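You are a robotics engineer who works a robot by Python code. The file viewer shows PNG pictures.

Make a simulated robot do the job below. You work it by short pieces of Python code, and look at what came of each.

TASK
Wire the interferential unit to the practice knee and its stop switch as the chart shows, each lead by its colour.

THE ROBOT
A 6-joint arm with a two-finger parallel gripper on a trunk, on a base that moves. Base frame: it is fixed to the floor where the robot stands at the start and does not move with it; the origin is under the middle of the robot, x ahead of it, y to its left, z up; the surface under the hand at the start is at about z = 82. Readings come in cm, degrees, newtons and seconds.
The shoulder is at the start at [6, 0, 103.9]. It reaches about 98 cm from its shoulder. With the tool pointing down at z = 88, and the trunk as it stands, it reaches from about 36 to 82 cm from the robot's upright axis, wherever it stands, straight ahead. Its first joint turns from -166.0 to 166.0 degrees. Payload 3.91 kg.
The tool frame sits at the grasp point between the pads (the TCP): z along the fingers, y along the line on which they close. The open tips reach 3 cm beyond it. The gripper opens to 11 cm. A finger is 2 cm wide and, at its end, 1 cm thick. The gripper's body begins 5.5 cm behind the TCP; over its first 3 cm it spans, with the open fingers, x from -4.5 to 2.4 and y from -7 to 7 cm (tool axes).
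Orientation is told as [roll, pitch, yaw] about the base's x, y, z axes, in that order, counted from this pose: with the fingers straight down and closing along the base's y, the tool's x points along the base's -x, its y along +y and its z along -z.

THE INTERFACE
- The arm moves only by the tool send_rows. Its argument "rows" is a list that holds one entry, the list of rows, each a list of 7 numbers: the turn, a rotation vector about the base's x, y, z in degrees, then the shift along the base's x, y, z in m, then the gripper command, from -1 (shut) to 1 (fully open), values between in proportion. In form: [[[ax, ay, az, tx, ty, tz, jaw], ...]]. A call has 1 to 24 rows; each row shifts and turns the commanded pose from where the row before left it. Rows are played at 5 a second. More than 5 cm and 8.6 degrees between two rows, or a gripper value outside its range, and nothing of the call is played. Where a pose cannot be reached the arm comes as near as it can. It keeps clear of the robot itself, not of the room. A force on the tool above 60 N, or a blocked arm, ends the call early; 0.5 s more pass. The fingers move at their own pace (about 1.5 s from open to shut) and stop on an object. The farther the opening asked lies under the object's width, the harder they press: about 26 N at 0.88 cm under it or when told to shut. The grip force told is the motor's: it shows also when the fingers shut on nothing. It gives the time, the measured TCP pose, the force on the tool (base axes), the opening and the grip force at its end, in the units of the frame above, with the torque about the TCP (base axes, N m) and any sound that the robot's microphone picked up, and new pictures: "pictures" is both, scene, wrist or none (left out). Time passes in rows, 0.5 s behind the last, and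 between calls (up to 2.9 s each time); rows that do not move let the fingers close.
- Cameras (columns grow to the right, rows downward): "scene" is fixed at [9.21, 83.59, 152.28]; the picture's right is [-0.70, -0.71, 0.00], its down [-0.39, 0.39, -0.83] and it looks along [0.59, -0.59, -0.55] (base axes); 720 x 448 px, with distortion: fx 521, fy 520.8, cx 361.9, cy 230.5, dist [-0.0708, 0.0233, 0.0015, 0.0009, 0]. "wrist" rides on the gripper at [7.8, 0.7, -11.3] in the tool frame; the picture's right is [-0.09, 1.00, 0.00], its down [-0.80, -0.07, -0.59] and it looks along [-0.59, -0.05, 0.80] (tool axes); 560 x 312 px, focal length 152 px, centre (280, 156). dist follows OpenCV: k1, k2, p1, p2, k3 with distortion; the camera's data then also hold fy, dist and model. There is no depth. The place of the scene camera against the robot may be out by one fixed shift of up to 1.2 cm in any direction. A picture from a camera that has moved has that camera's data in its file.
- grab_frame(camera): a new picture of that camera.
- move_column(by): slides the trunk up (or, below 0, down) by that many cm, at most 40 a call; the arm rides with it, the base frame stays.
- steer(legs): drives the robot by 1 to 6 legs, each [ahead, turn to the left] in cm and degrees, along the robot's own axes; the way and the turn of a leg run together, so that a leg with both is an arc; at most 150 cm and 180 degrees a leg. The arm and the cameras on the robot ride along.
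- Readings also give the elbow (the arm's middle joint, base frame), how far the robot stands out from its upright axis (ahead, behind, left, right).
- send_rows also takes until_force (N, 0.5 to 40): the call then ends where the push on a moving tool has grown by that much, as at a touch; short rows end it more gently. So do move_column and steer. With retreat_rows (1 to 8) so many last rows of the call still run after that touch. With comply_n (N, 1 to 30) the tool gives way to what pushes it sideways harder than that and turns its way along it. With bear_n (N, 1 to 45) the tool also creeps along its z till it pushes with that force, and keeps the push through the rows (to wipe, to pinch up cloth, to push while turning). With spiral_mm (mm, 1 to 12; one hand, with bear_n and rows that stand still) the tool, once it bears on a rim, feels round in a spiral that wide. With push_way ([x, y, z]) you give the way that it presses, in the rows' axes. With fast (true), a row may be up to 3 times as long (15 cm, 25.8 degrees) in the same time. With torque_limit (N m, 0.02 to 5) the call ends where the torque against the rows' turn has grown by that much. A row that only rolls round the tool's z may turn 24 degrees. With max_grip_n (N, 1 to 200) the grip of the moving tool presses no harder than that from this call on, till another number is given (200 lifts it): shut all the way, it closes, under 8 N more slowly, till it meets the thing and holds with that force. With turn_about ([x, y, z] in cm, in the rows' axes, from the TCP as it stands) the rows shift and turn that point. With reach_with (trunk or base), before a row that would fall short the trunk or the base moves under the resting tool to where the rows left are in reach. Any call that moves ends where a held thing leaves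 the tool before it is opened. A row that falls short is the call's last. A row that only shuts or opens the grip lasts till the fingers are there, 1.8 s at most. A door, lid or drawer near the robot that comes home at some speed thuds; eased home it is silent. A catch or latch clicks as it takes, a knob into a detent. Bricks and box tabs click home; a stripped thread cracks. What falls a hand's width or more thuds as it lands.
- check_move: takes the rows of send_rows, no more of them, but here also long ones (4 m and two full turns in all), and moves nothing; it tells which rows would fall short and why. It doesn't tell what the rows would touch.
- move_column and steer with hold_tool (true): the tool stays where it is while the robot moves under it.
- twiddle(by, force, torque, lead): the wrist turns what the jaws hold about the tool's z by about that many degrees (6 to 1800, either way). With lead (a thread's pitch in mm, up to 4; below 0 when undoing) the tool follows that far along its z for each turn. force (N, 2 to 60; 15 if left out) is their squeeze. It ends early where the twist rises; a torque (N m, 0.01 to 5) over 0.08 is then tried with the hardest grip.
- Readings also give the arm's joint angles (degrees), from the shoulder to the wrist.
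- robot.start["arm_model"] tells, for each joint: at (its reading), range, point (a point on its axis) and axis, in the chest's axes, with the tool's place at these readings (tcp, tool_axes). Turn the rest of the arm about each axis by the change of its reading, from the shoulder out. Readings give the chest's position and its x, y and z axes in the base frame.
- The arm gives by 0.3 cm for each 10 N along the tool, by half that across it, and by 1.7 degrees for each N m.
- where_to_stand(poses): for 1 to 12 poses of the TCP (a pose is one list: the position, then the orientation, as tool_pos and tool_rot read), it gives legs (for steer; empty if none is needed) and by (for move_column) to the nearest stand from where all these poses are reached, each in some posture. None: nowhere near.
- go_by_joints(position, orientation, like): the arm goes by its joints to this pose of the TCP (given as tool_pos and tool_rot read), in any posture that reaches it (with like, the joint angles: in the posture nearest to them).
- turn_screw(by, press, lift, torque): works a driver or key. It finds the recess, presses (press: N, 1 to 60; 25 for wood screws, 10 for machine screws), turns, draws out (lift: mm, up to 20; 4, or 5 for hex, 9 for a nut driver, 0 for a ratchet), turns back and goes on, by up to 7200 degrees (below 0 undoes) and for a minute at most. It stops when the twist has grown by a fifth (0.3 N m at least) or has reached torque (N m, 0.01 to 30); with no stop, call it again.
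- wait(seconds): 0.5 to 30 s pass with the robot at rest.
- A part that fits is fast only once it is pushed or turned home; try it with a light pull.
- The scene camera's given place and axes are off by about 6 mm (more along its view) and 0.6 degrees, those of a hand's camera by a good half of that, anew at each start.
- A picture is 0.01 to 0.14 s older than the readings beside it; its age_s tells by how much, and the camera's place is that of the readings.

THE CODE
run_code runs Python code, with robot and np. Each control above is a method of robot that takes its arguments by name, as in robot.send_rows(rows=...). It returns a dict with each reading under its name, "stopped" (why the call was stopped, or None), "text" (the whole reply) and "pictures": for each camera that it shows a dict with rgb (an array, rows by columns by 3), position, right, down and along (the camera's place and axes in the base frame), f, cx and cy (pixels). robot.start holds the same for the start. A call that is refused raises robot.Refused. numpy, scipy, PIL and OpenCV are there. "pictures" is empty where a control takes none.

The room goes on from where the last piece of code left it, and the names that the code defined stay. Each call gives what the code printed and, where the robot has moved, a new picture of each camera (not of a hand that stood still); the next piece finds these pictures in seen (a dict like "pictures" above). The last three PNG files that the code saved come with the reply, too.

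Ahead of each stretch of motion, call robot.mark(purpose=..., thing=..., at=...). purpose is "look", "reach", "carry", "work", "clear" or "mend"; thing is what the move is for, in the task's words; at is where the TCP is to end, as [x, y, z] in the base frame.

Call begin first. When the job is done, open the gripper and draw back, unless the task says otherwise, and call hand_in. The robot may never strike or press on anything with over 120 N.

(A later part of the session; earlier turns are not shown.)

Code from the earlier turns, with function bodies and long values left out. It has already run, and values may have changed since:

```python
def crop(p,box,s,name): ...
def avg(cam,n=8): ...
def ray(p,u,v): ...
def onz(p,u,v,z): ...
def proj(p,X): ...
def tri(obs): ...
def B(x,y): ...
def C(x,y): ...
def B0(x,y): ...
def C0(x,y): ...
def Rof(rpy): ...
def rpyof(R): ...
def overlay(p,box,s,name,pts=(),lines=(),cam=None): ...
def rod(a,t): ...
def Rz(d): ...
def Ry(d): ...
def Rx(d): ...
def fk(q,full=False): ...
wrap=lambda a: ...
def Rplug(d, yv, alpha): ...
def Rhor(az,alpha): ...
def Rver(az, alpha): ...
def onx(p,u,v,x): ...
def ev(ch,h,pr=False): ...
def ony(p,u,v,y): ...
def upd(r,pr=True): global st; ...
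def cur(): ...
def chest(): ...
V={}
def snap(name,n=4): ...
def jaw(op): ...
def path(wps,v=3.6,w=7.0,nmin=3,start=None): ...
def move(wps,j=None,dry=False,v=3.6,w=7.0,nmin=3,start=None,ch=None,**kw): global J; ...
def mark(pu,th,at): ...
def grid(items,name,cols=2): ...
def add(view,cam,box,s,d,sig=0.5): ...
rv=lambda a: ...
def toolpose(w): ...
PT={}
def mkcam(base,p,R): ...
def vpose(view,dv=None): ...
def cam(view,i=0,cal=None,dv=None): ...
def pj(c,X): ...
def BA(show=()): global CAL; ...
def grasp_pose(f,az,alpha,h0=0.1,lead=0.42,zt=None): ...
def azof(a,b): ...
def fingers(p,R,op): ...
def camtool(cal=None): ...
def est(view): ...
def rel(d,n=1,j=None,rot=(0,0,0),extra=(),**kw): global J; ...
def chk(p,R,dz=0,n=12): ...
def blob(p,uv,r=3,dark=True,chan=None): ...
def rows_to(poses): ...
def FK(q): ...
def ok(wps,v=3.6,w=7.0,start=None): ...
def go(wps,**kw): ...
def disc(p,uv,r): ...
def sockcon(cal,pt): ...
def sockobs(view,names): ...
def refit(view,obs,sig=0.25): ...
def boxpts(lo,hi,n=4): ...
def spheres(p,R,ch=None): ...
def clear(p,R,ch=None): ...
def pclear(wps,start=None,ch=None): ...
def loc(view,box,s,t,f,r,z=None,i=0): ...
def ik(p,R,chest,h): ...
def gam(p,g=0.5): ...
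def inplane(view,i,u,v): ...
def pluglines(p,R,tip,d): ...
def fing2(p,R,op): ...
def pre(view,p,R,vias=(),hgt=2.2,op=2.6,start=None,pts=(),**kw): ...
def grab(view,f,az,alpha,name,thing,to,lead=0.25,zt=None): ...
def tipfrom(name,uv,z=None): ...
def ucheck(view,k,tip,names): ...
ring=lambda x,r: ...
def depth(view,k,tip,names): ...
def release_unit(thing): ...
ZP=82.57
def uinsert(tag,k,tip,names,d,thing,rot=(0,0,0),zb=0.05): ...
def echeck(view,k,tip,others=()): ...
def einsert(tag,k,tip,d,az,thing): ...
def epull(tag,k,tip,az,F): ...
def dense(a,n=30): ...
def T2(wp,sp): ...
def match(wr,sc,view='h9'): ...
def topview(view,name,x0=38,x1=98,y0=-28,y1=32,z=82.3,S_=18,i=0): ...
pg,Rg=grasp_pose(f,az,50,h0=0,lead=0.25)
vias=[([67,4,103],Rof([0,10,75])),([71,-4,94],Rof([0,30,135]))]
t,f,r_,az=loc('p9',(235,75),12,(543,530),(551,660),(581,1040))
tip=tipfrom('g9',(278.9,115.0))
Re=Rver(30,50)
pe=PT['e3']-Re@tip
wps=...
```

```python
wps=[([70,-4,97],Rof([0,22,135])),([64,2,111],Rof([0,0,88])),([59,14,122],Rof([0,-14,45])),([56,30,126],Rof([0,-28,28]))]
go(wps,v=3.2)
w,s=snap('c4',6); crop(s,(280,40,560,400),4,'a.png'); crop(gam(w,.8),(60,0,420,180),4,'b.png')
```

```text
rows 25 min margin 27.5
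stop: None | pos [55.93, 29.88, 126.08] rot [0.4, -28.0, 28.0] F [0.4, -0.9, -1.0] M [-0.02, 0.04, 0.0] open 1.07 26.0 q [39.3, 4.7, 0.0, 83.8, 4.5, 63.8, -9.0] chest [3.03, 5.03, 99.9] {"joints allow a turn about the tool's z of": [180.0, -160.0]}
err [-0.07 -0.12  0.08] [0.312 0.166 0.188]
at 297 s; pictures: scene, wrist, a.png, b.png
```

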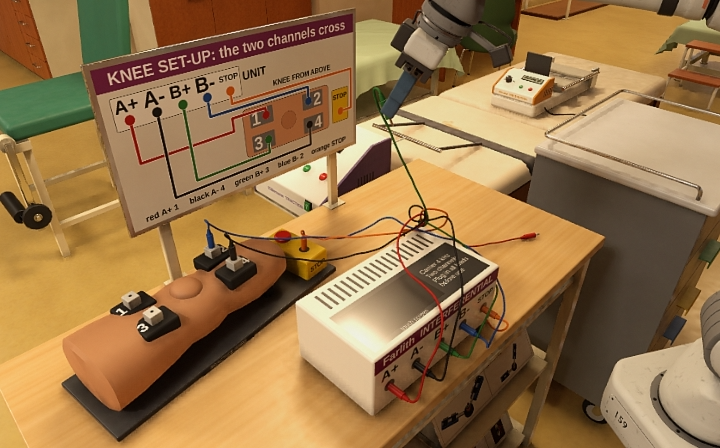

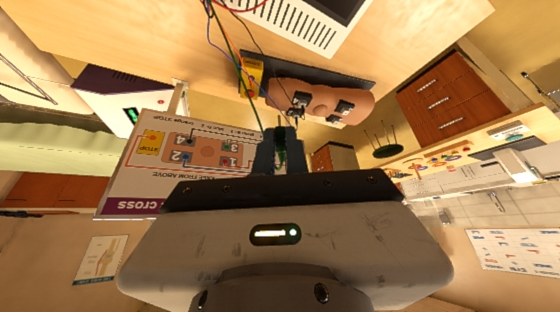

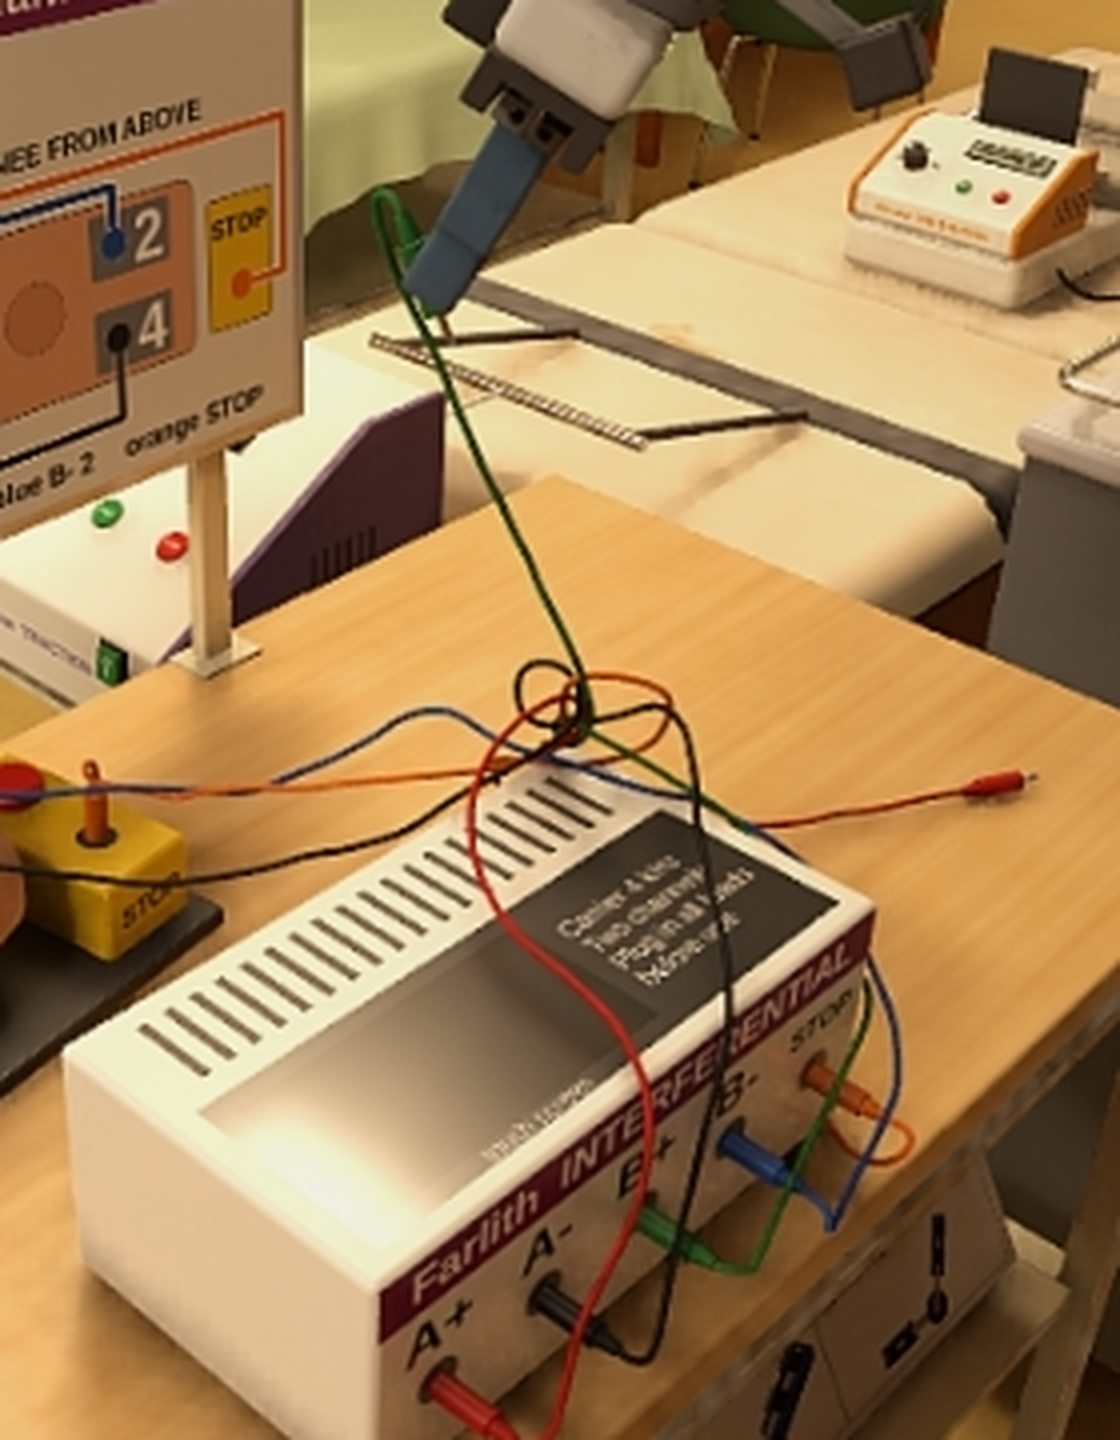

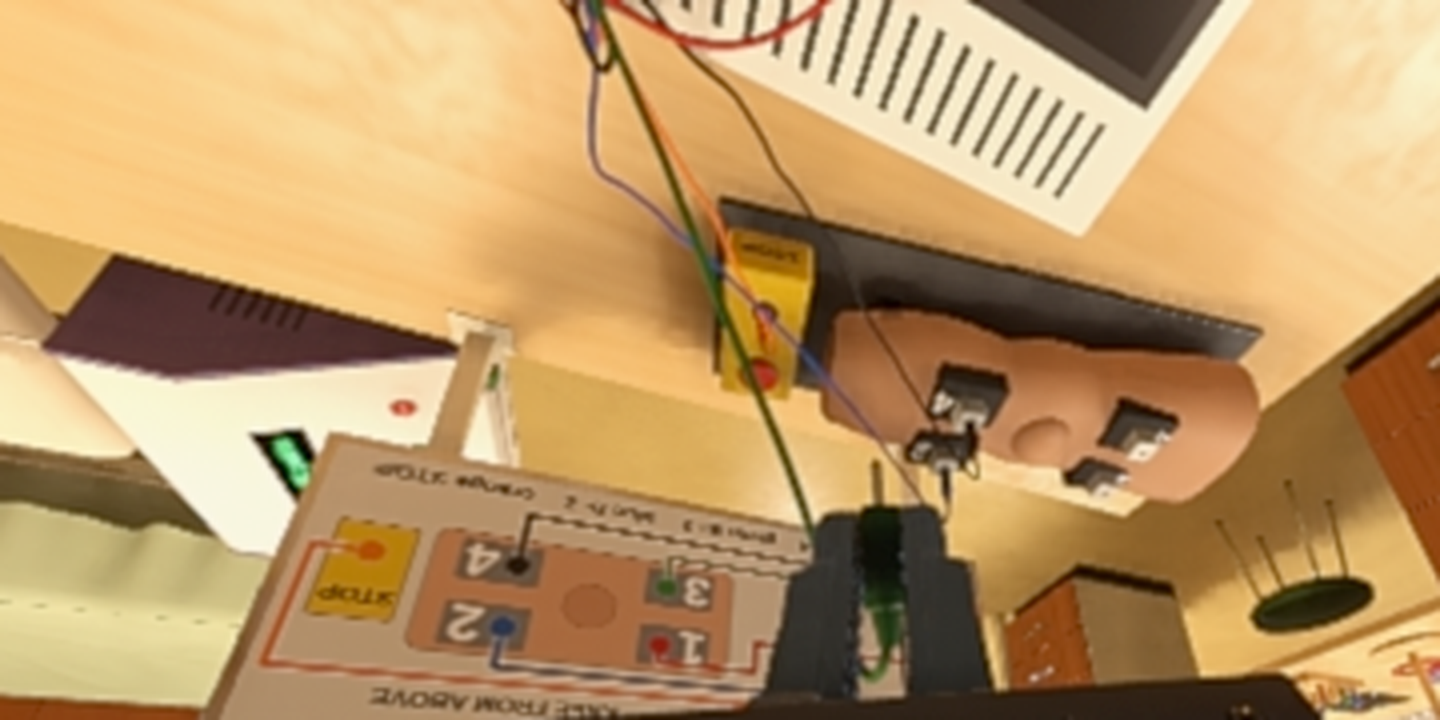

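```python
go([([55,44,123],Rof([0,-36,28]))],v=2.2)
w,s=snap('c5',6); crop(s,(180,80,540,420),4,'a.png'); crop(gam(w,.8),(60,0,420,180),4,'b.png')
```

```text
rows 9 min margin 27.4
stop: None | pos [55.13, 44.22, 123.0] rot [-0.4, -35.9, 28.0] F [-0.3, -2.0, -2.8] M [0.0, 0.08, -0.08] open 1.07 25.7 q [22.7, 9.6, 0.0, 84.8, -7.1, 50.3, 11.6] chest [3.05, 5.05, 99.9] {"joints allow a turn about the tool's z of": [160.0, -180.0]}
err [0.13 0.22 0.  ] [-0.333 -0.064 -0.235]
at 302 s; pictures: scene, wrist, a.png, b.png
```

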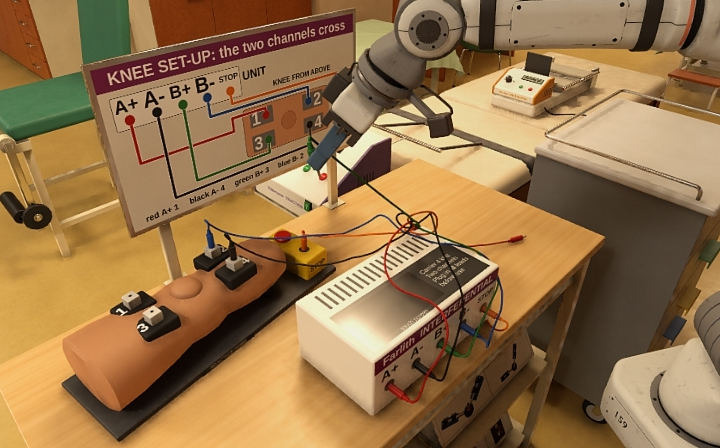

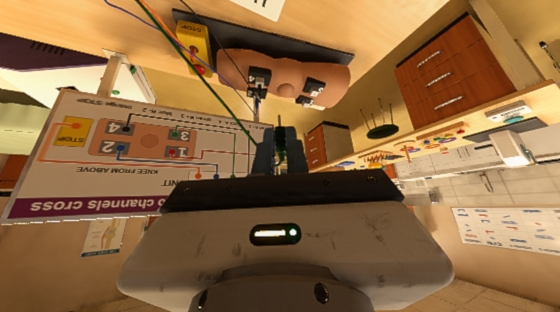

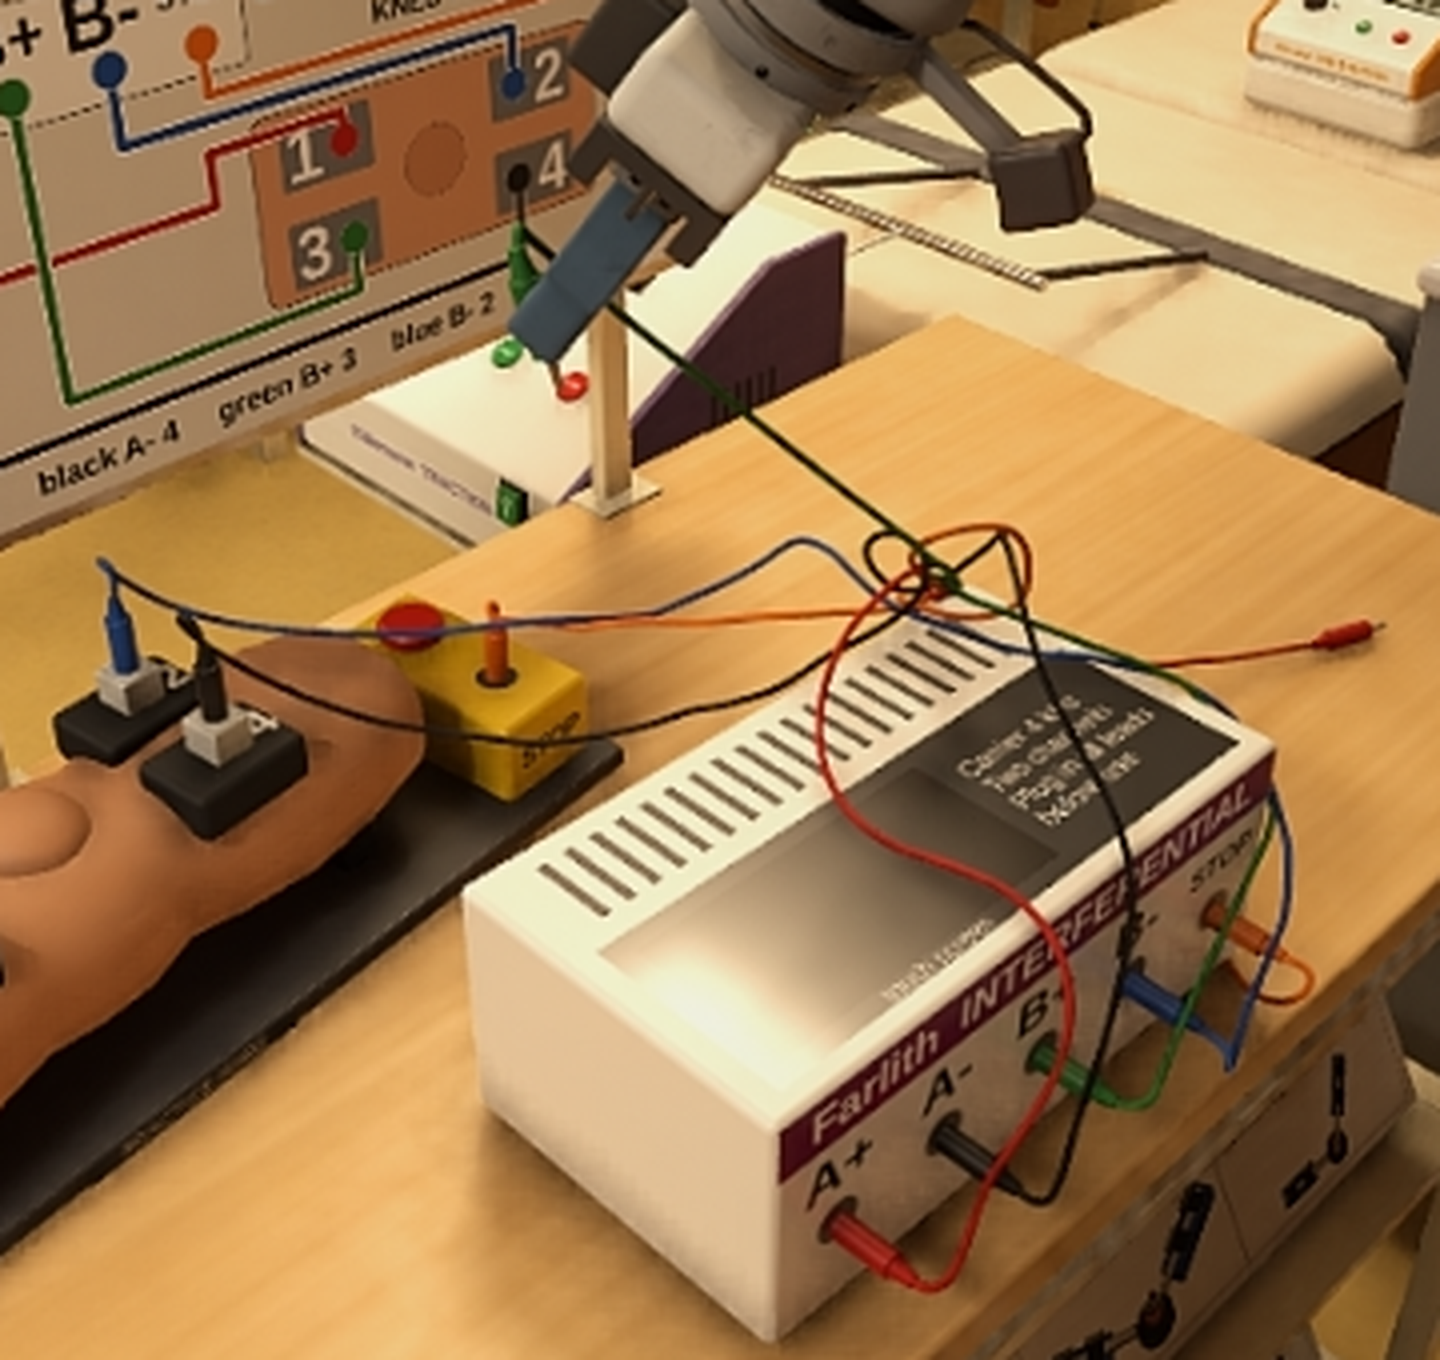

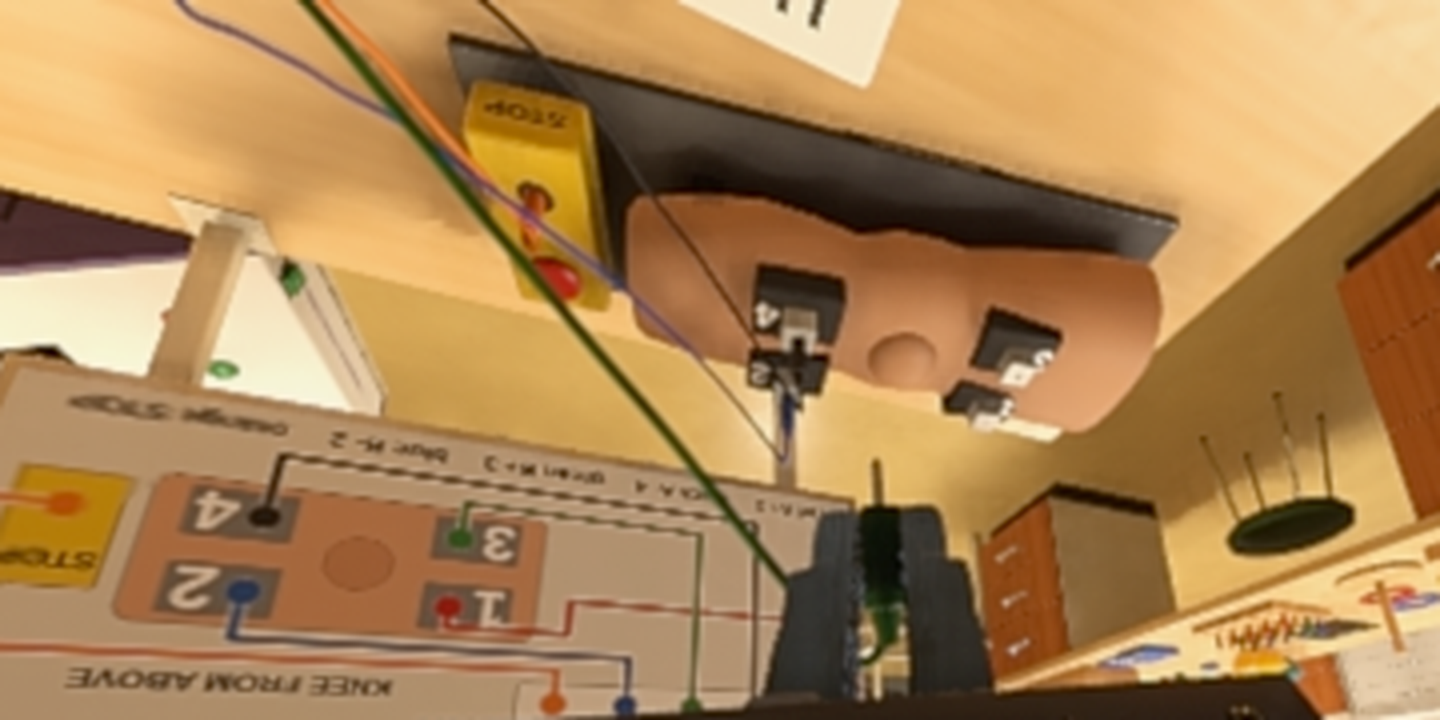

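```python
go([([42,43.5,125.5],Rof([0,-36,28]))],v=1.6,until_force=3.5)
w,s=snap('c6',6); crop(s,(180,80,540,420),4,'a.png')
```

```text
rows 11 min margin 17.5
stop: stopped in row 8: the force on the tool changed by as much as was asked; the commanded pose now lies on the row's line, as far along as the tool got | pos [46.35, 43.49, 124.4] rot [-0.3, -36.0, 28.4] F [0.6, 0.3, -1.8] M [-0.01, 0.01, -0.04] open 1.1 26.3 q [16.1, -0.7, 0.0, 94.8, -11.5, 51.5, 19.3] chest [3.01, 5.03, 99.91] {"joints allow a turn about the tool's z of": [150.0, -190.0], 'stopped in row 8': "the force on the tool changed by as much as was asked; the commanded pose now lies on the row's line, as far along as the tool got"}
err [ 4.35 -0.01 -1.1 ] [-0.214 -0.115  0.224]
at 308 s; pictures: scene, wrist, a.png
```

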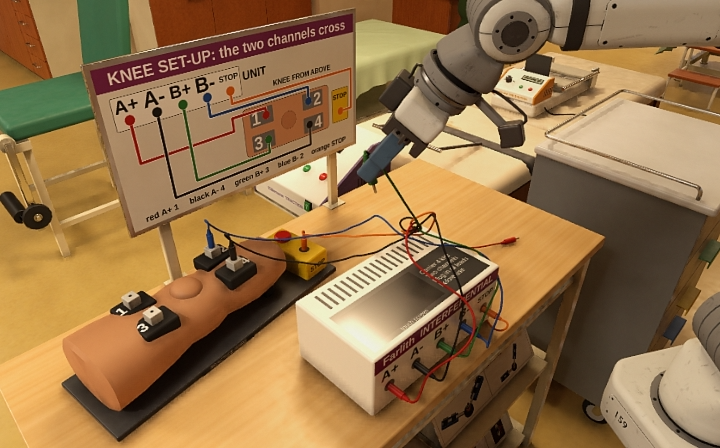

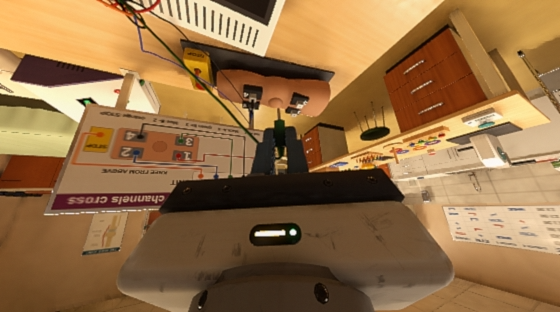

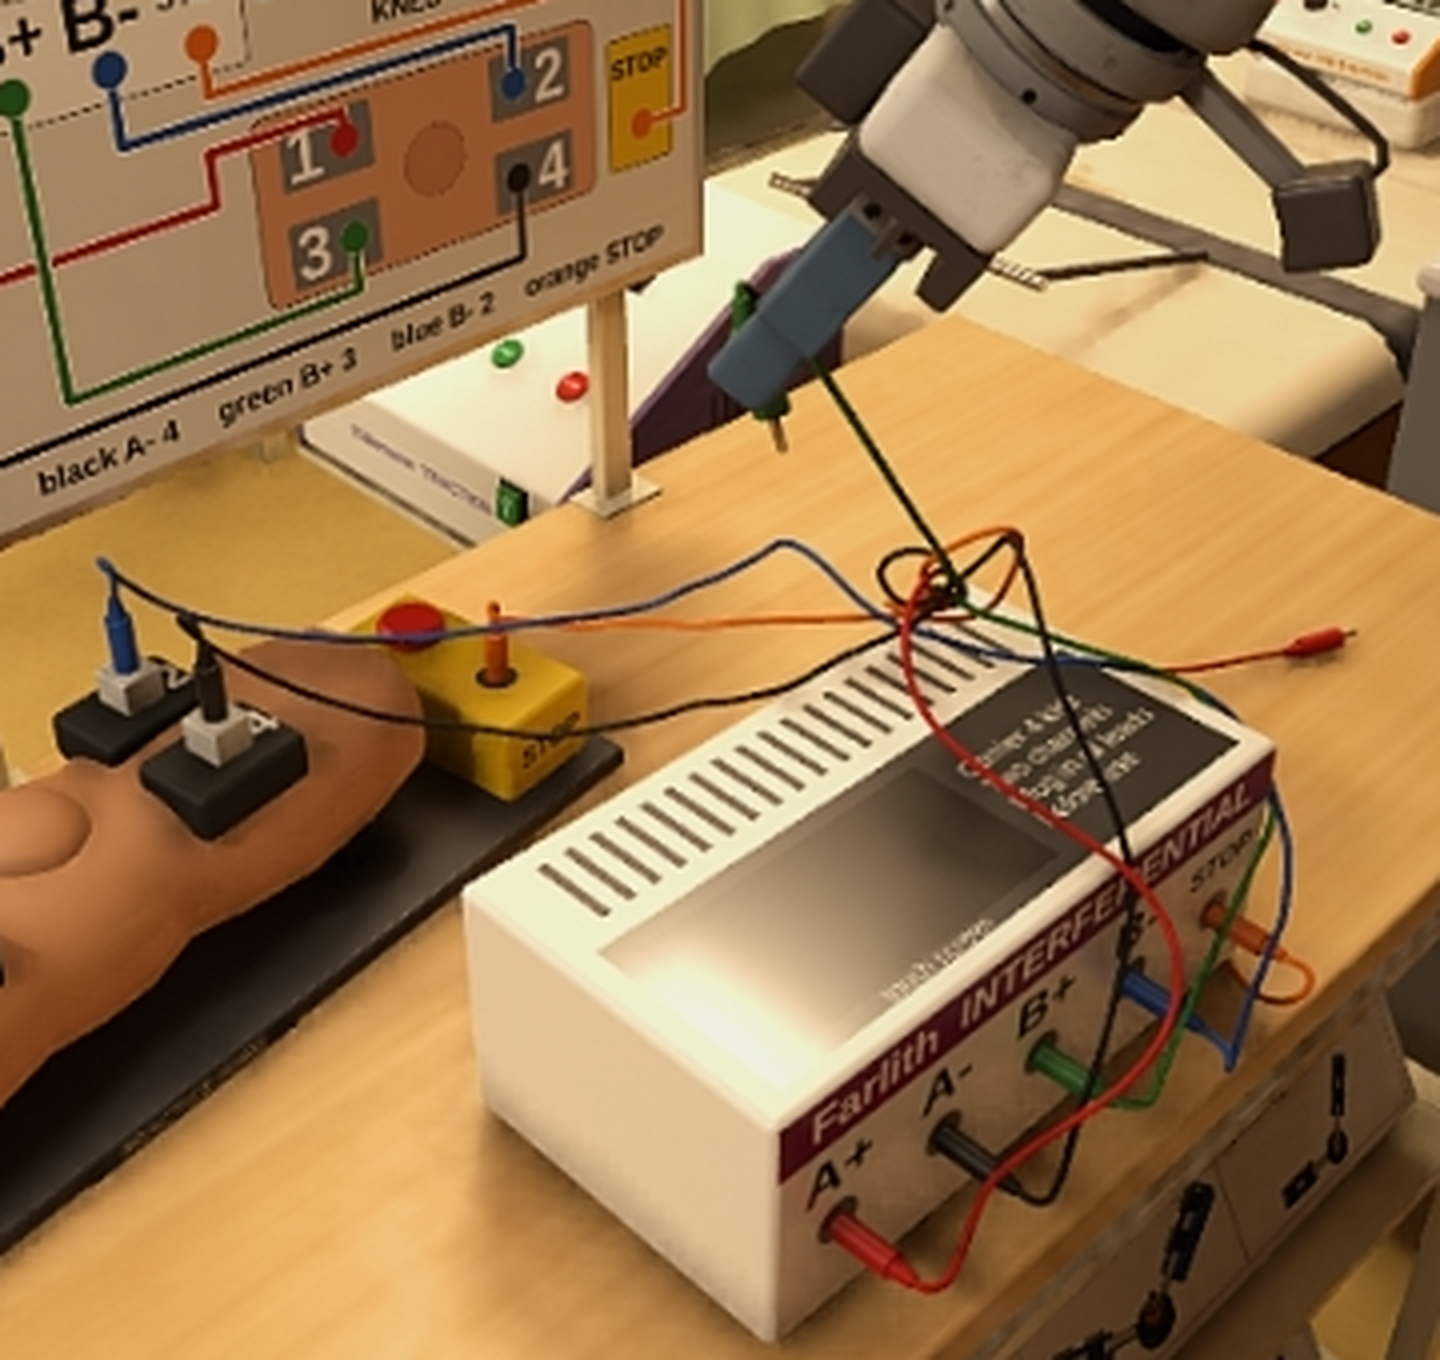

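```python
w,s=snap('c6',16)
grid([(gam(V['c5'][0],.6),(250,95,310,175),10),(gam(w,.6),(250,95,310,175),10)],'a.png')
crop(gam(s,.65),(380,195,520,335),9,'b.png'); crop(gam(w,.7),(70,0,210,70),10,'c.png')
def T2(wp,sp,view='c6'):
    o1,r1=ray(cam(view),*wp); o2,r2=ray(cam(view,1),*sp); A=np.c_[r1,-r2]; l=np.linalg.lstsq(A,o2-o1,rcond=None)[0]; return (o1+l[0]*r1).round(1),round(float(np.linalg.norm(A@l-(o2-o1))),2)
print(T2((126,10),(180+952/4,80+590/4)))
```

```text
(array([ 55.1,  25.3, 102.6]), 0.97)
at 308 s; pictures: a.png, b.png, c.png
```

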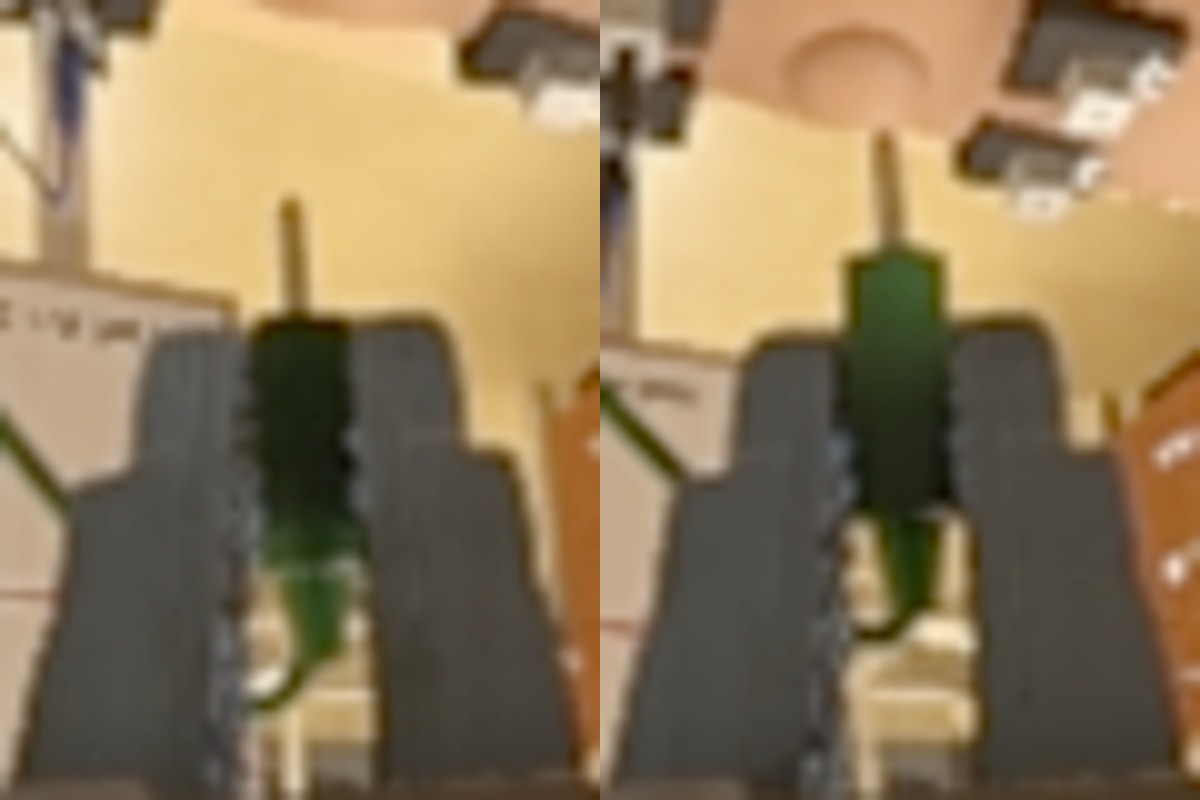

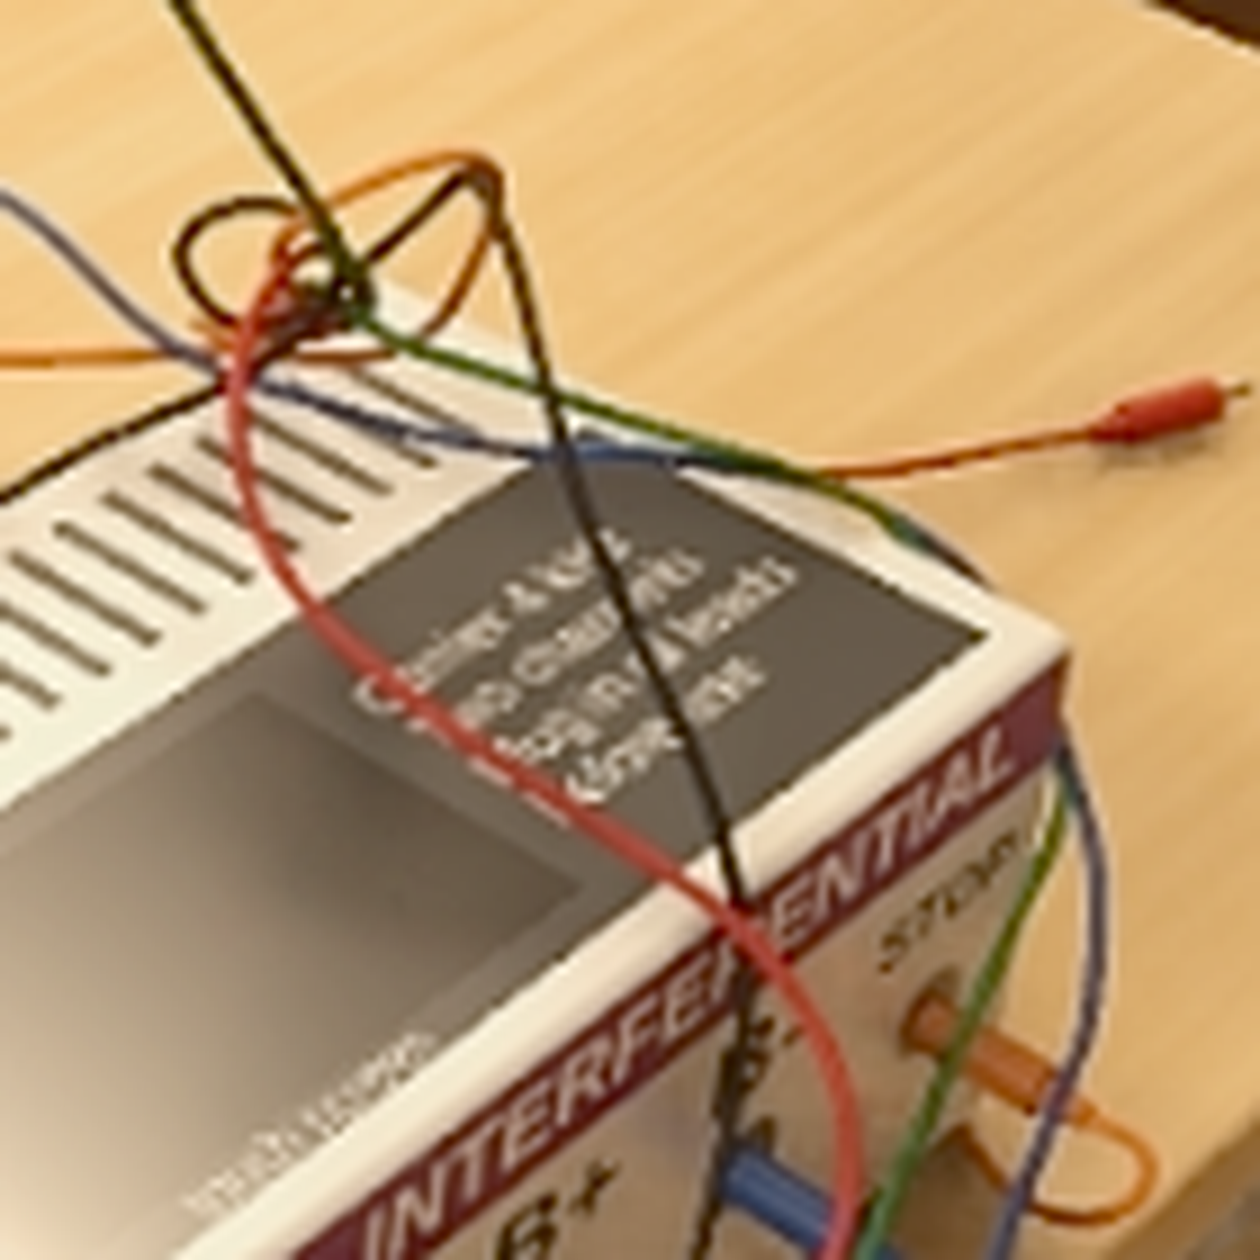

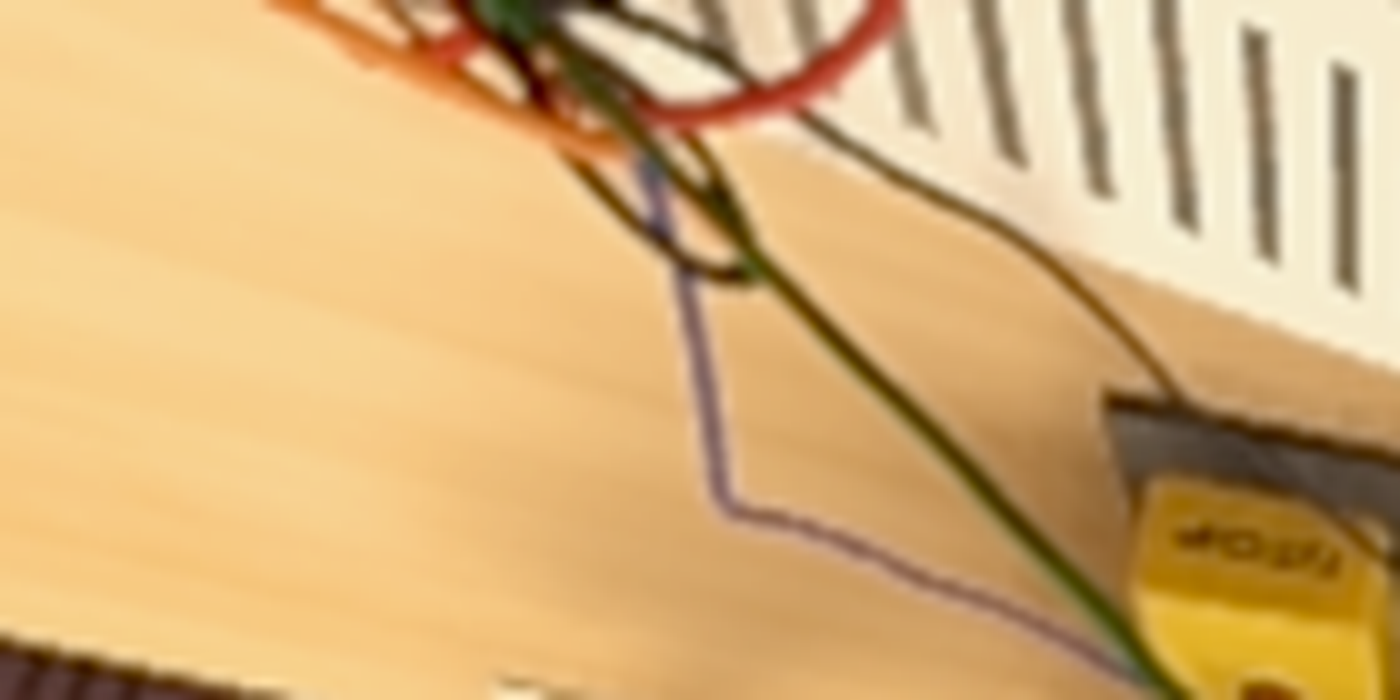

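```python
print('tip now',inplane('c6',1,180+782/4,80+450/4),inplane('c6',1,180+741/4,80+290/4)); print('c5',inplane('c5',1,180+562/4,80+397/4))
pl,Rl=grasp_pose([82,7.5,ZP],-32,50,h0=0,lead=0.85); print(pl,ik(pl,Rl,*chest()))
wps=[([60,26,123],Rof([0,-15,55])),([71,15,112],Rof([0,5,110])),([77.5,10.5,97],Rof([0,30,140])),(pl+[0,0,0.8],Rl)]
print(pclear(wps)); move(wps,dry=True); print(ok(wps))
```

```text
tip now [2.3 0.  4.2] [-1.838  0.     0.777]
c5 [1.875 0.    4.647]
[78.994  9.378 84.911] (array([ 53.803,  48.949,  84.578, -62.44 ,  26.319, -89.584]), np.float64(45.8698939553567))
{'unit': (4.7, 'wrist'), 'table': (5.4, 'body')}
rows 26 min margin 15.2
[ 46.4  43.5 124.4] [ 16.  -1.  95. -11.  51.  19.] 22
[ 48.4  40.8 124.4] [22.  0. 93. -5. 54.  7.] 23
[ 53.1  34.5 124.1] [ 34.   4.  87.   6.  63. -17.] 27
[ 57.3  29.1 123.5] [ 43.  11.  78.  10.  74. -34.] 34
[ 60.8  25.1 122.8] [ 48.  19.  68.  10.  84. -47.] 27
[ 63.8  21.9 121.1] [ 51.  25.  61.   7.  88. -62.] 21
[ 66.3  19.2 118.6] [ 52.  30.  57.   4.  90. -77.] 18
[ 68.7  17.  115.4] [ 53.  34.  54.  -1.  90. -91.] 16
[ 71.1  14.9 111.9] [  54.   38.   53.   -5.   88. -104.] 15
[ 73.7  13.  107.4] [  53.   38.   60.  -13.   75. -112.] 21
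[ 76.1  11.4 101.8] [  53.   40.   68.  -21.   59. -116.] 28
[77.8 10.3 95.7] [  53.   42.   77.  -32.   43. -115.] 37
[78.8  9.6 88.7] [  54.   46.   83.  -50.   31. -101.] 44
[79.   9.4 85.7] [ 54.  48.  85. -61.  27. -91.] 46
[79.   9.4 85.7] [ 54.  48.  85. -61.  27. -91.] 46
every row is in reach
True
at 308 s; pictures: scene, wrist
```

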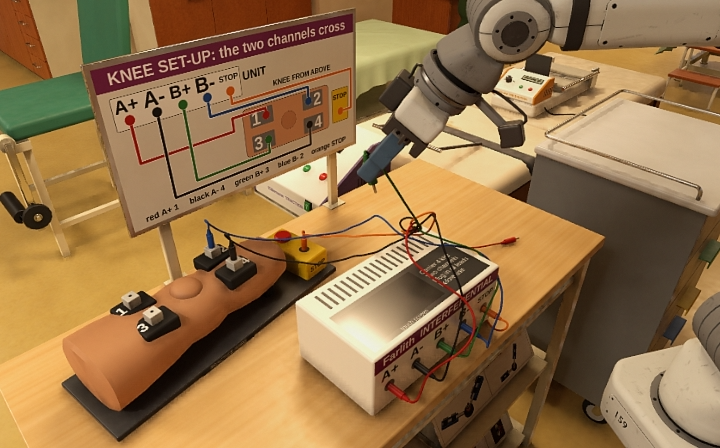

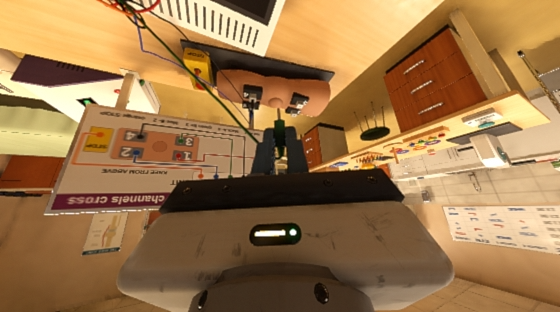

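```python
pl,Rl=grasp_pose([81.5,4,ZP],-35,50,h0=0,lead=0.85)
mark('mend','green lead caught on the unit corner: lay its plug down',pl)
wps=[([59,26,122],Rof([0,-15,55])),([70,13,112],Rof([0,5,108]))]
go(wps,v=3.2)
w,s=snap('c7',8); crop(s,(180,80,540,420),4,'a.png'); crop(gam(w,.8),(100,0,460,180),4,'b.png')
```

```text
rows 17 min margin 18.0
stop: None | pos [70.2, 13.28, 112.13] rot [0.1, 4.9, 107.9] F [-0.7, 0.4, -0.9] M [0.03, 0.05, 0.0] open 1.1 25.3 q [55.2, 35.7, 0.0, 56.4, -4.8, 86.8, -103.5] chest [3.03, 5.06, 99.9] {"joints allow a turn about the tool's z of": [270.0, -60.0]}
err [0.2  0.28 0.13] [ 0.064  0.126 -0.109]
at 312 s; pictures: scene, wrist, a.png, b.png
```

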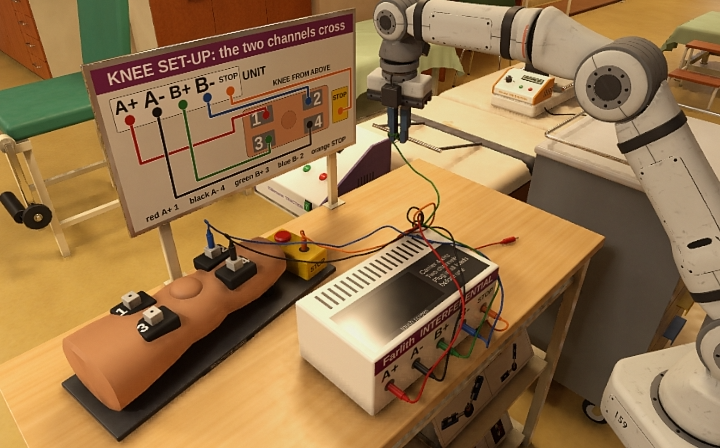

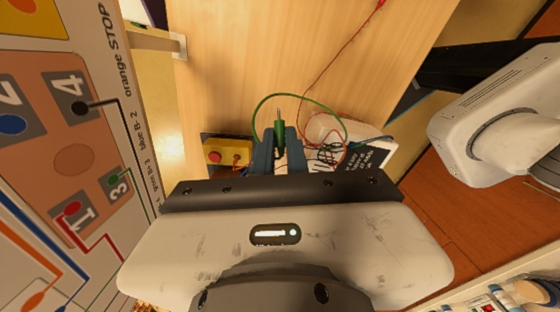

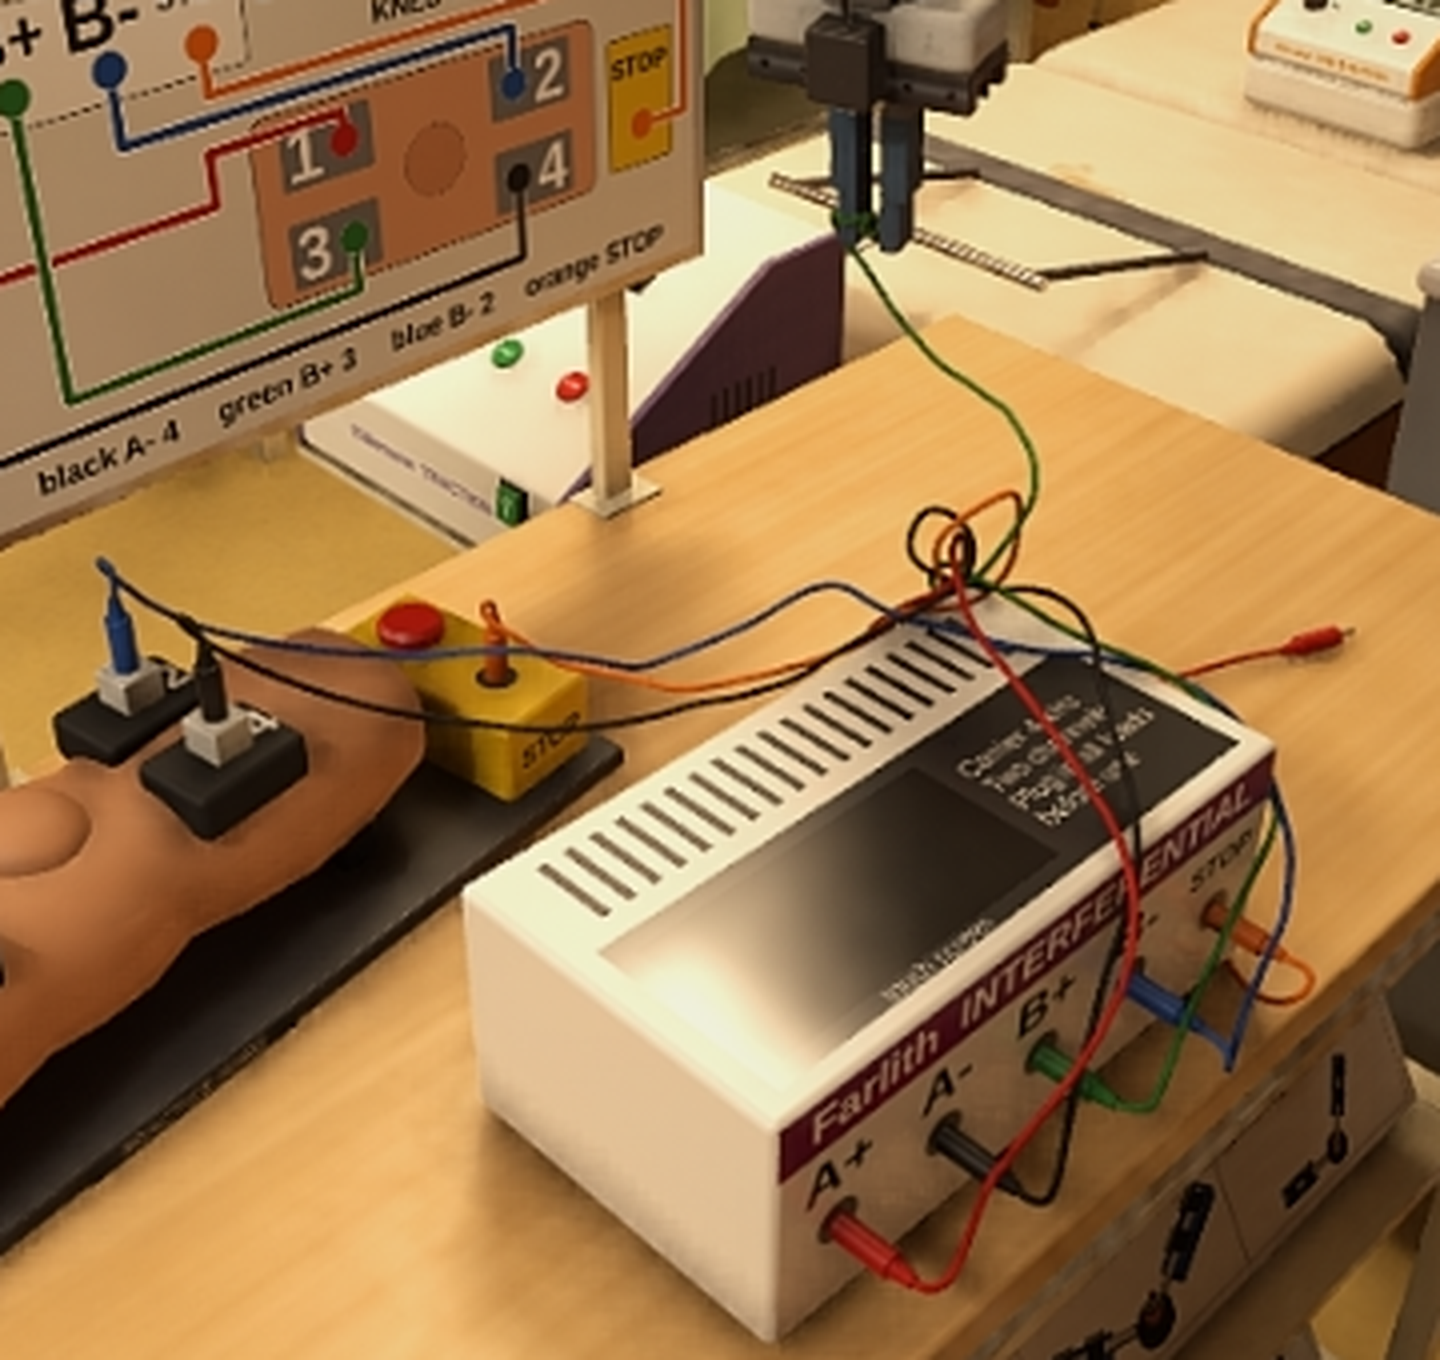

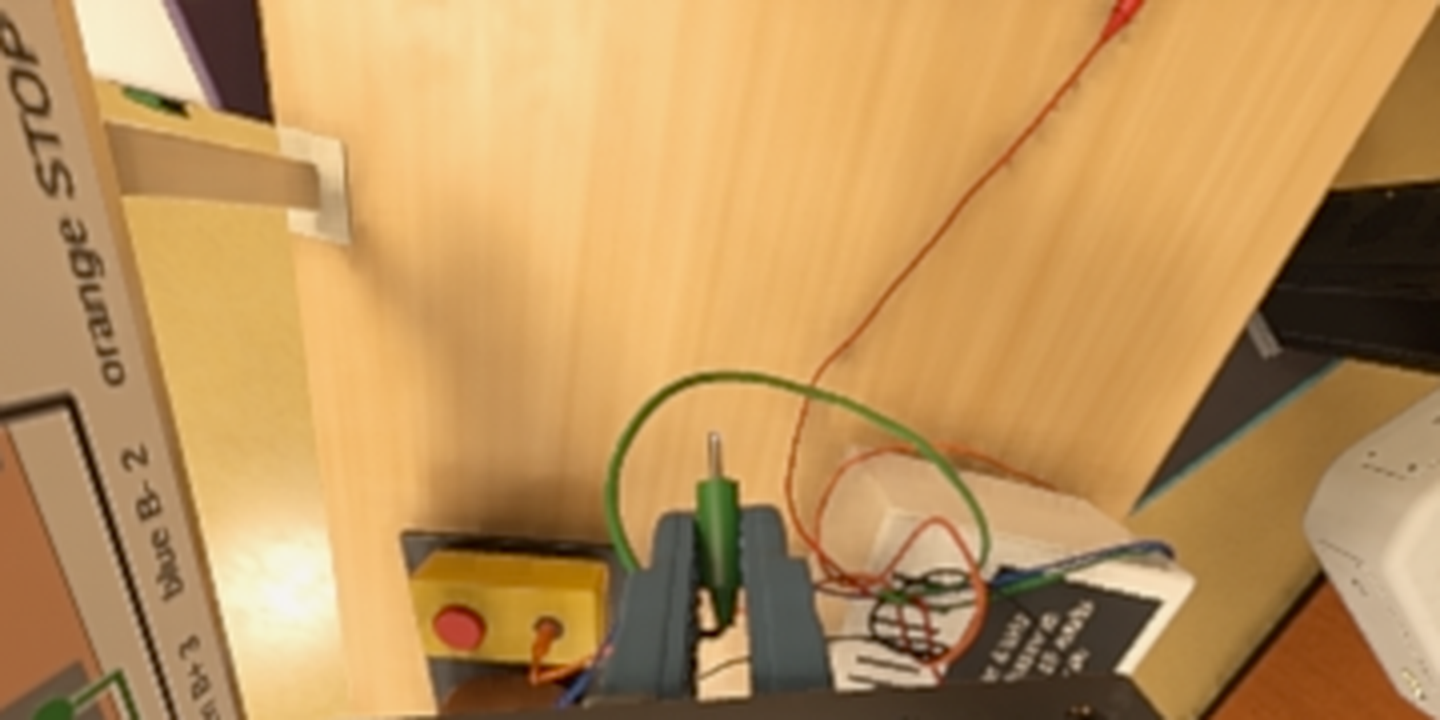

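```python
crop(gam(V['c7'][0],1.0),(285,100,405,175),12,'c.png')
wps=[([77.5,6.5,101],Rof([0,25,137])),(pl+[0,0,7],Rl)]
print(pclear(wps)); go(wps,v=3.0)
w,s=snap('c8',8); crop(s,(300,130,540,350),6,'a.png'); crop(gam(w,.8),(100,0,560,312),3,'b.png')
```

```text
{}
rows 11 min margin 17.1
stop: None | pos [78.45, 5.86, 91.89] rot [-0.4, 40.1, 144.7] F [0.0, -0.9, 0.2] M [0.02, 0.03, -0.02] open 1.1 26.0 q [56.4, 42.2, 0.0, 85.0, -52.6, 29.6, -100.4] chest [3.04, 5.05, 99.91] {"joints allow a turn about the tool's z of": [270.0, -70.0]}
err [-0.147 -0.173 -0.021] [ 0.193 -0.258 -0.043]
at 314 s; pictures: scene, wrist, c.png, a.png, b.png
```

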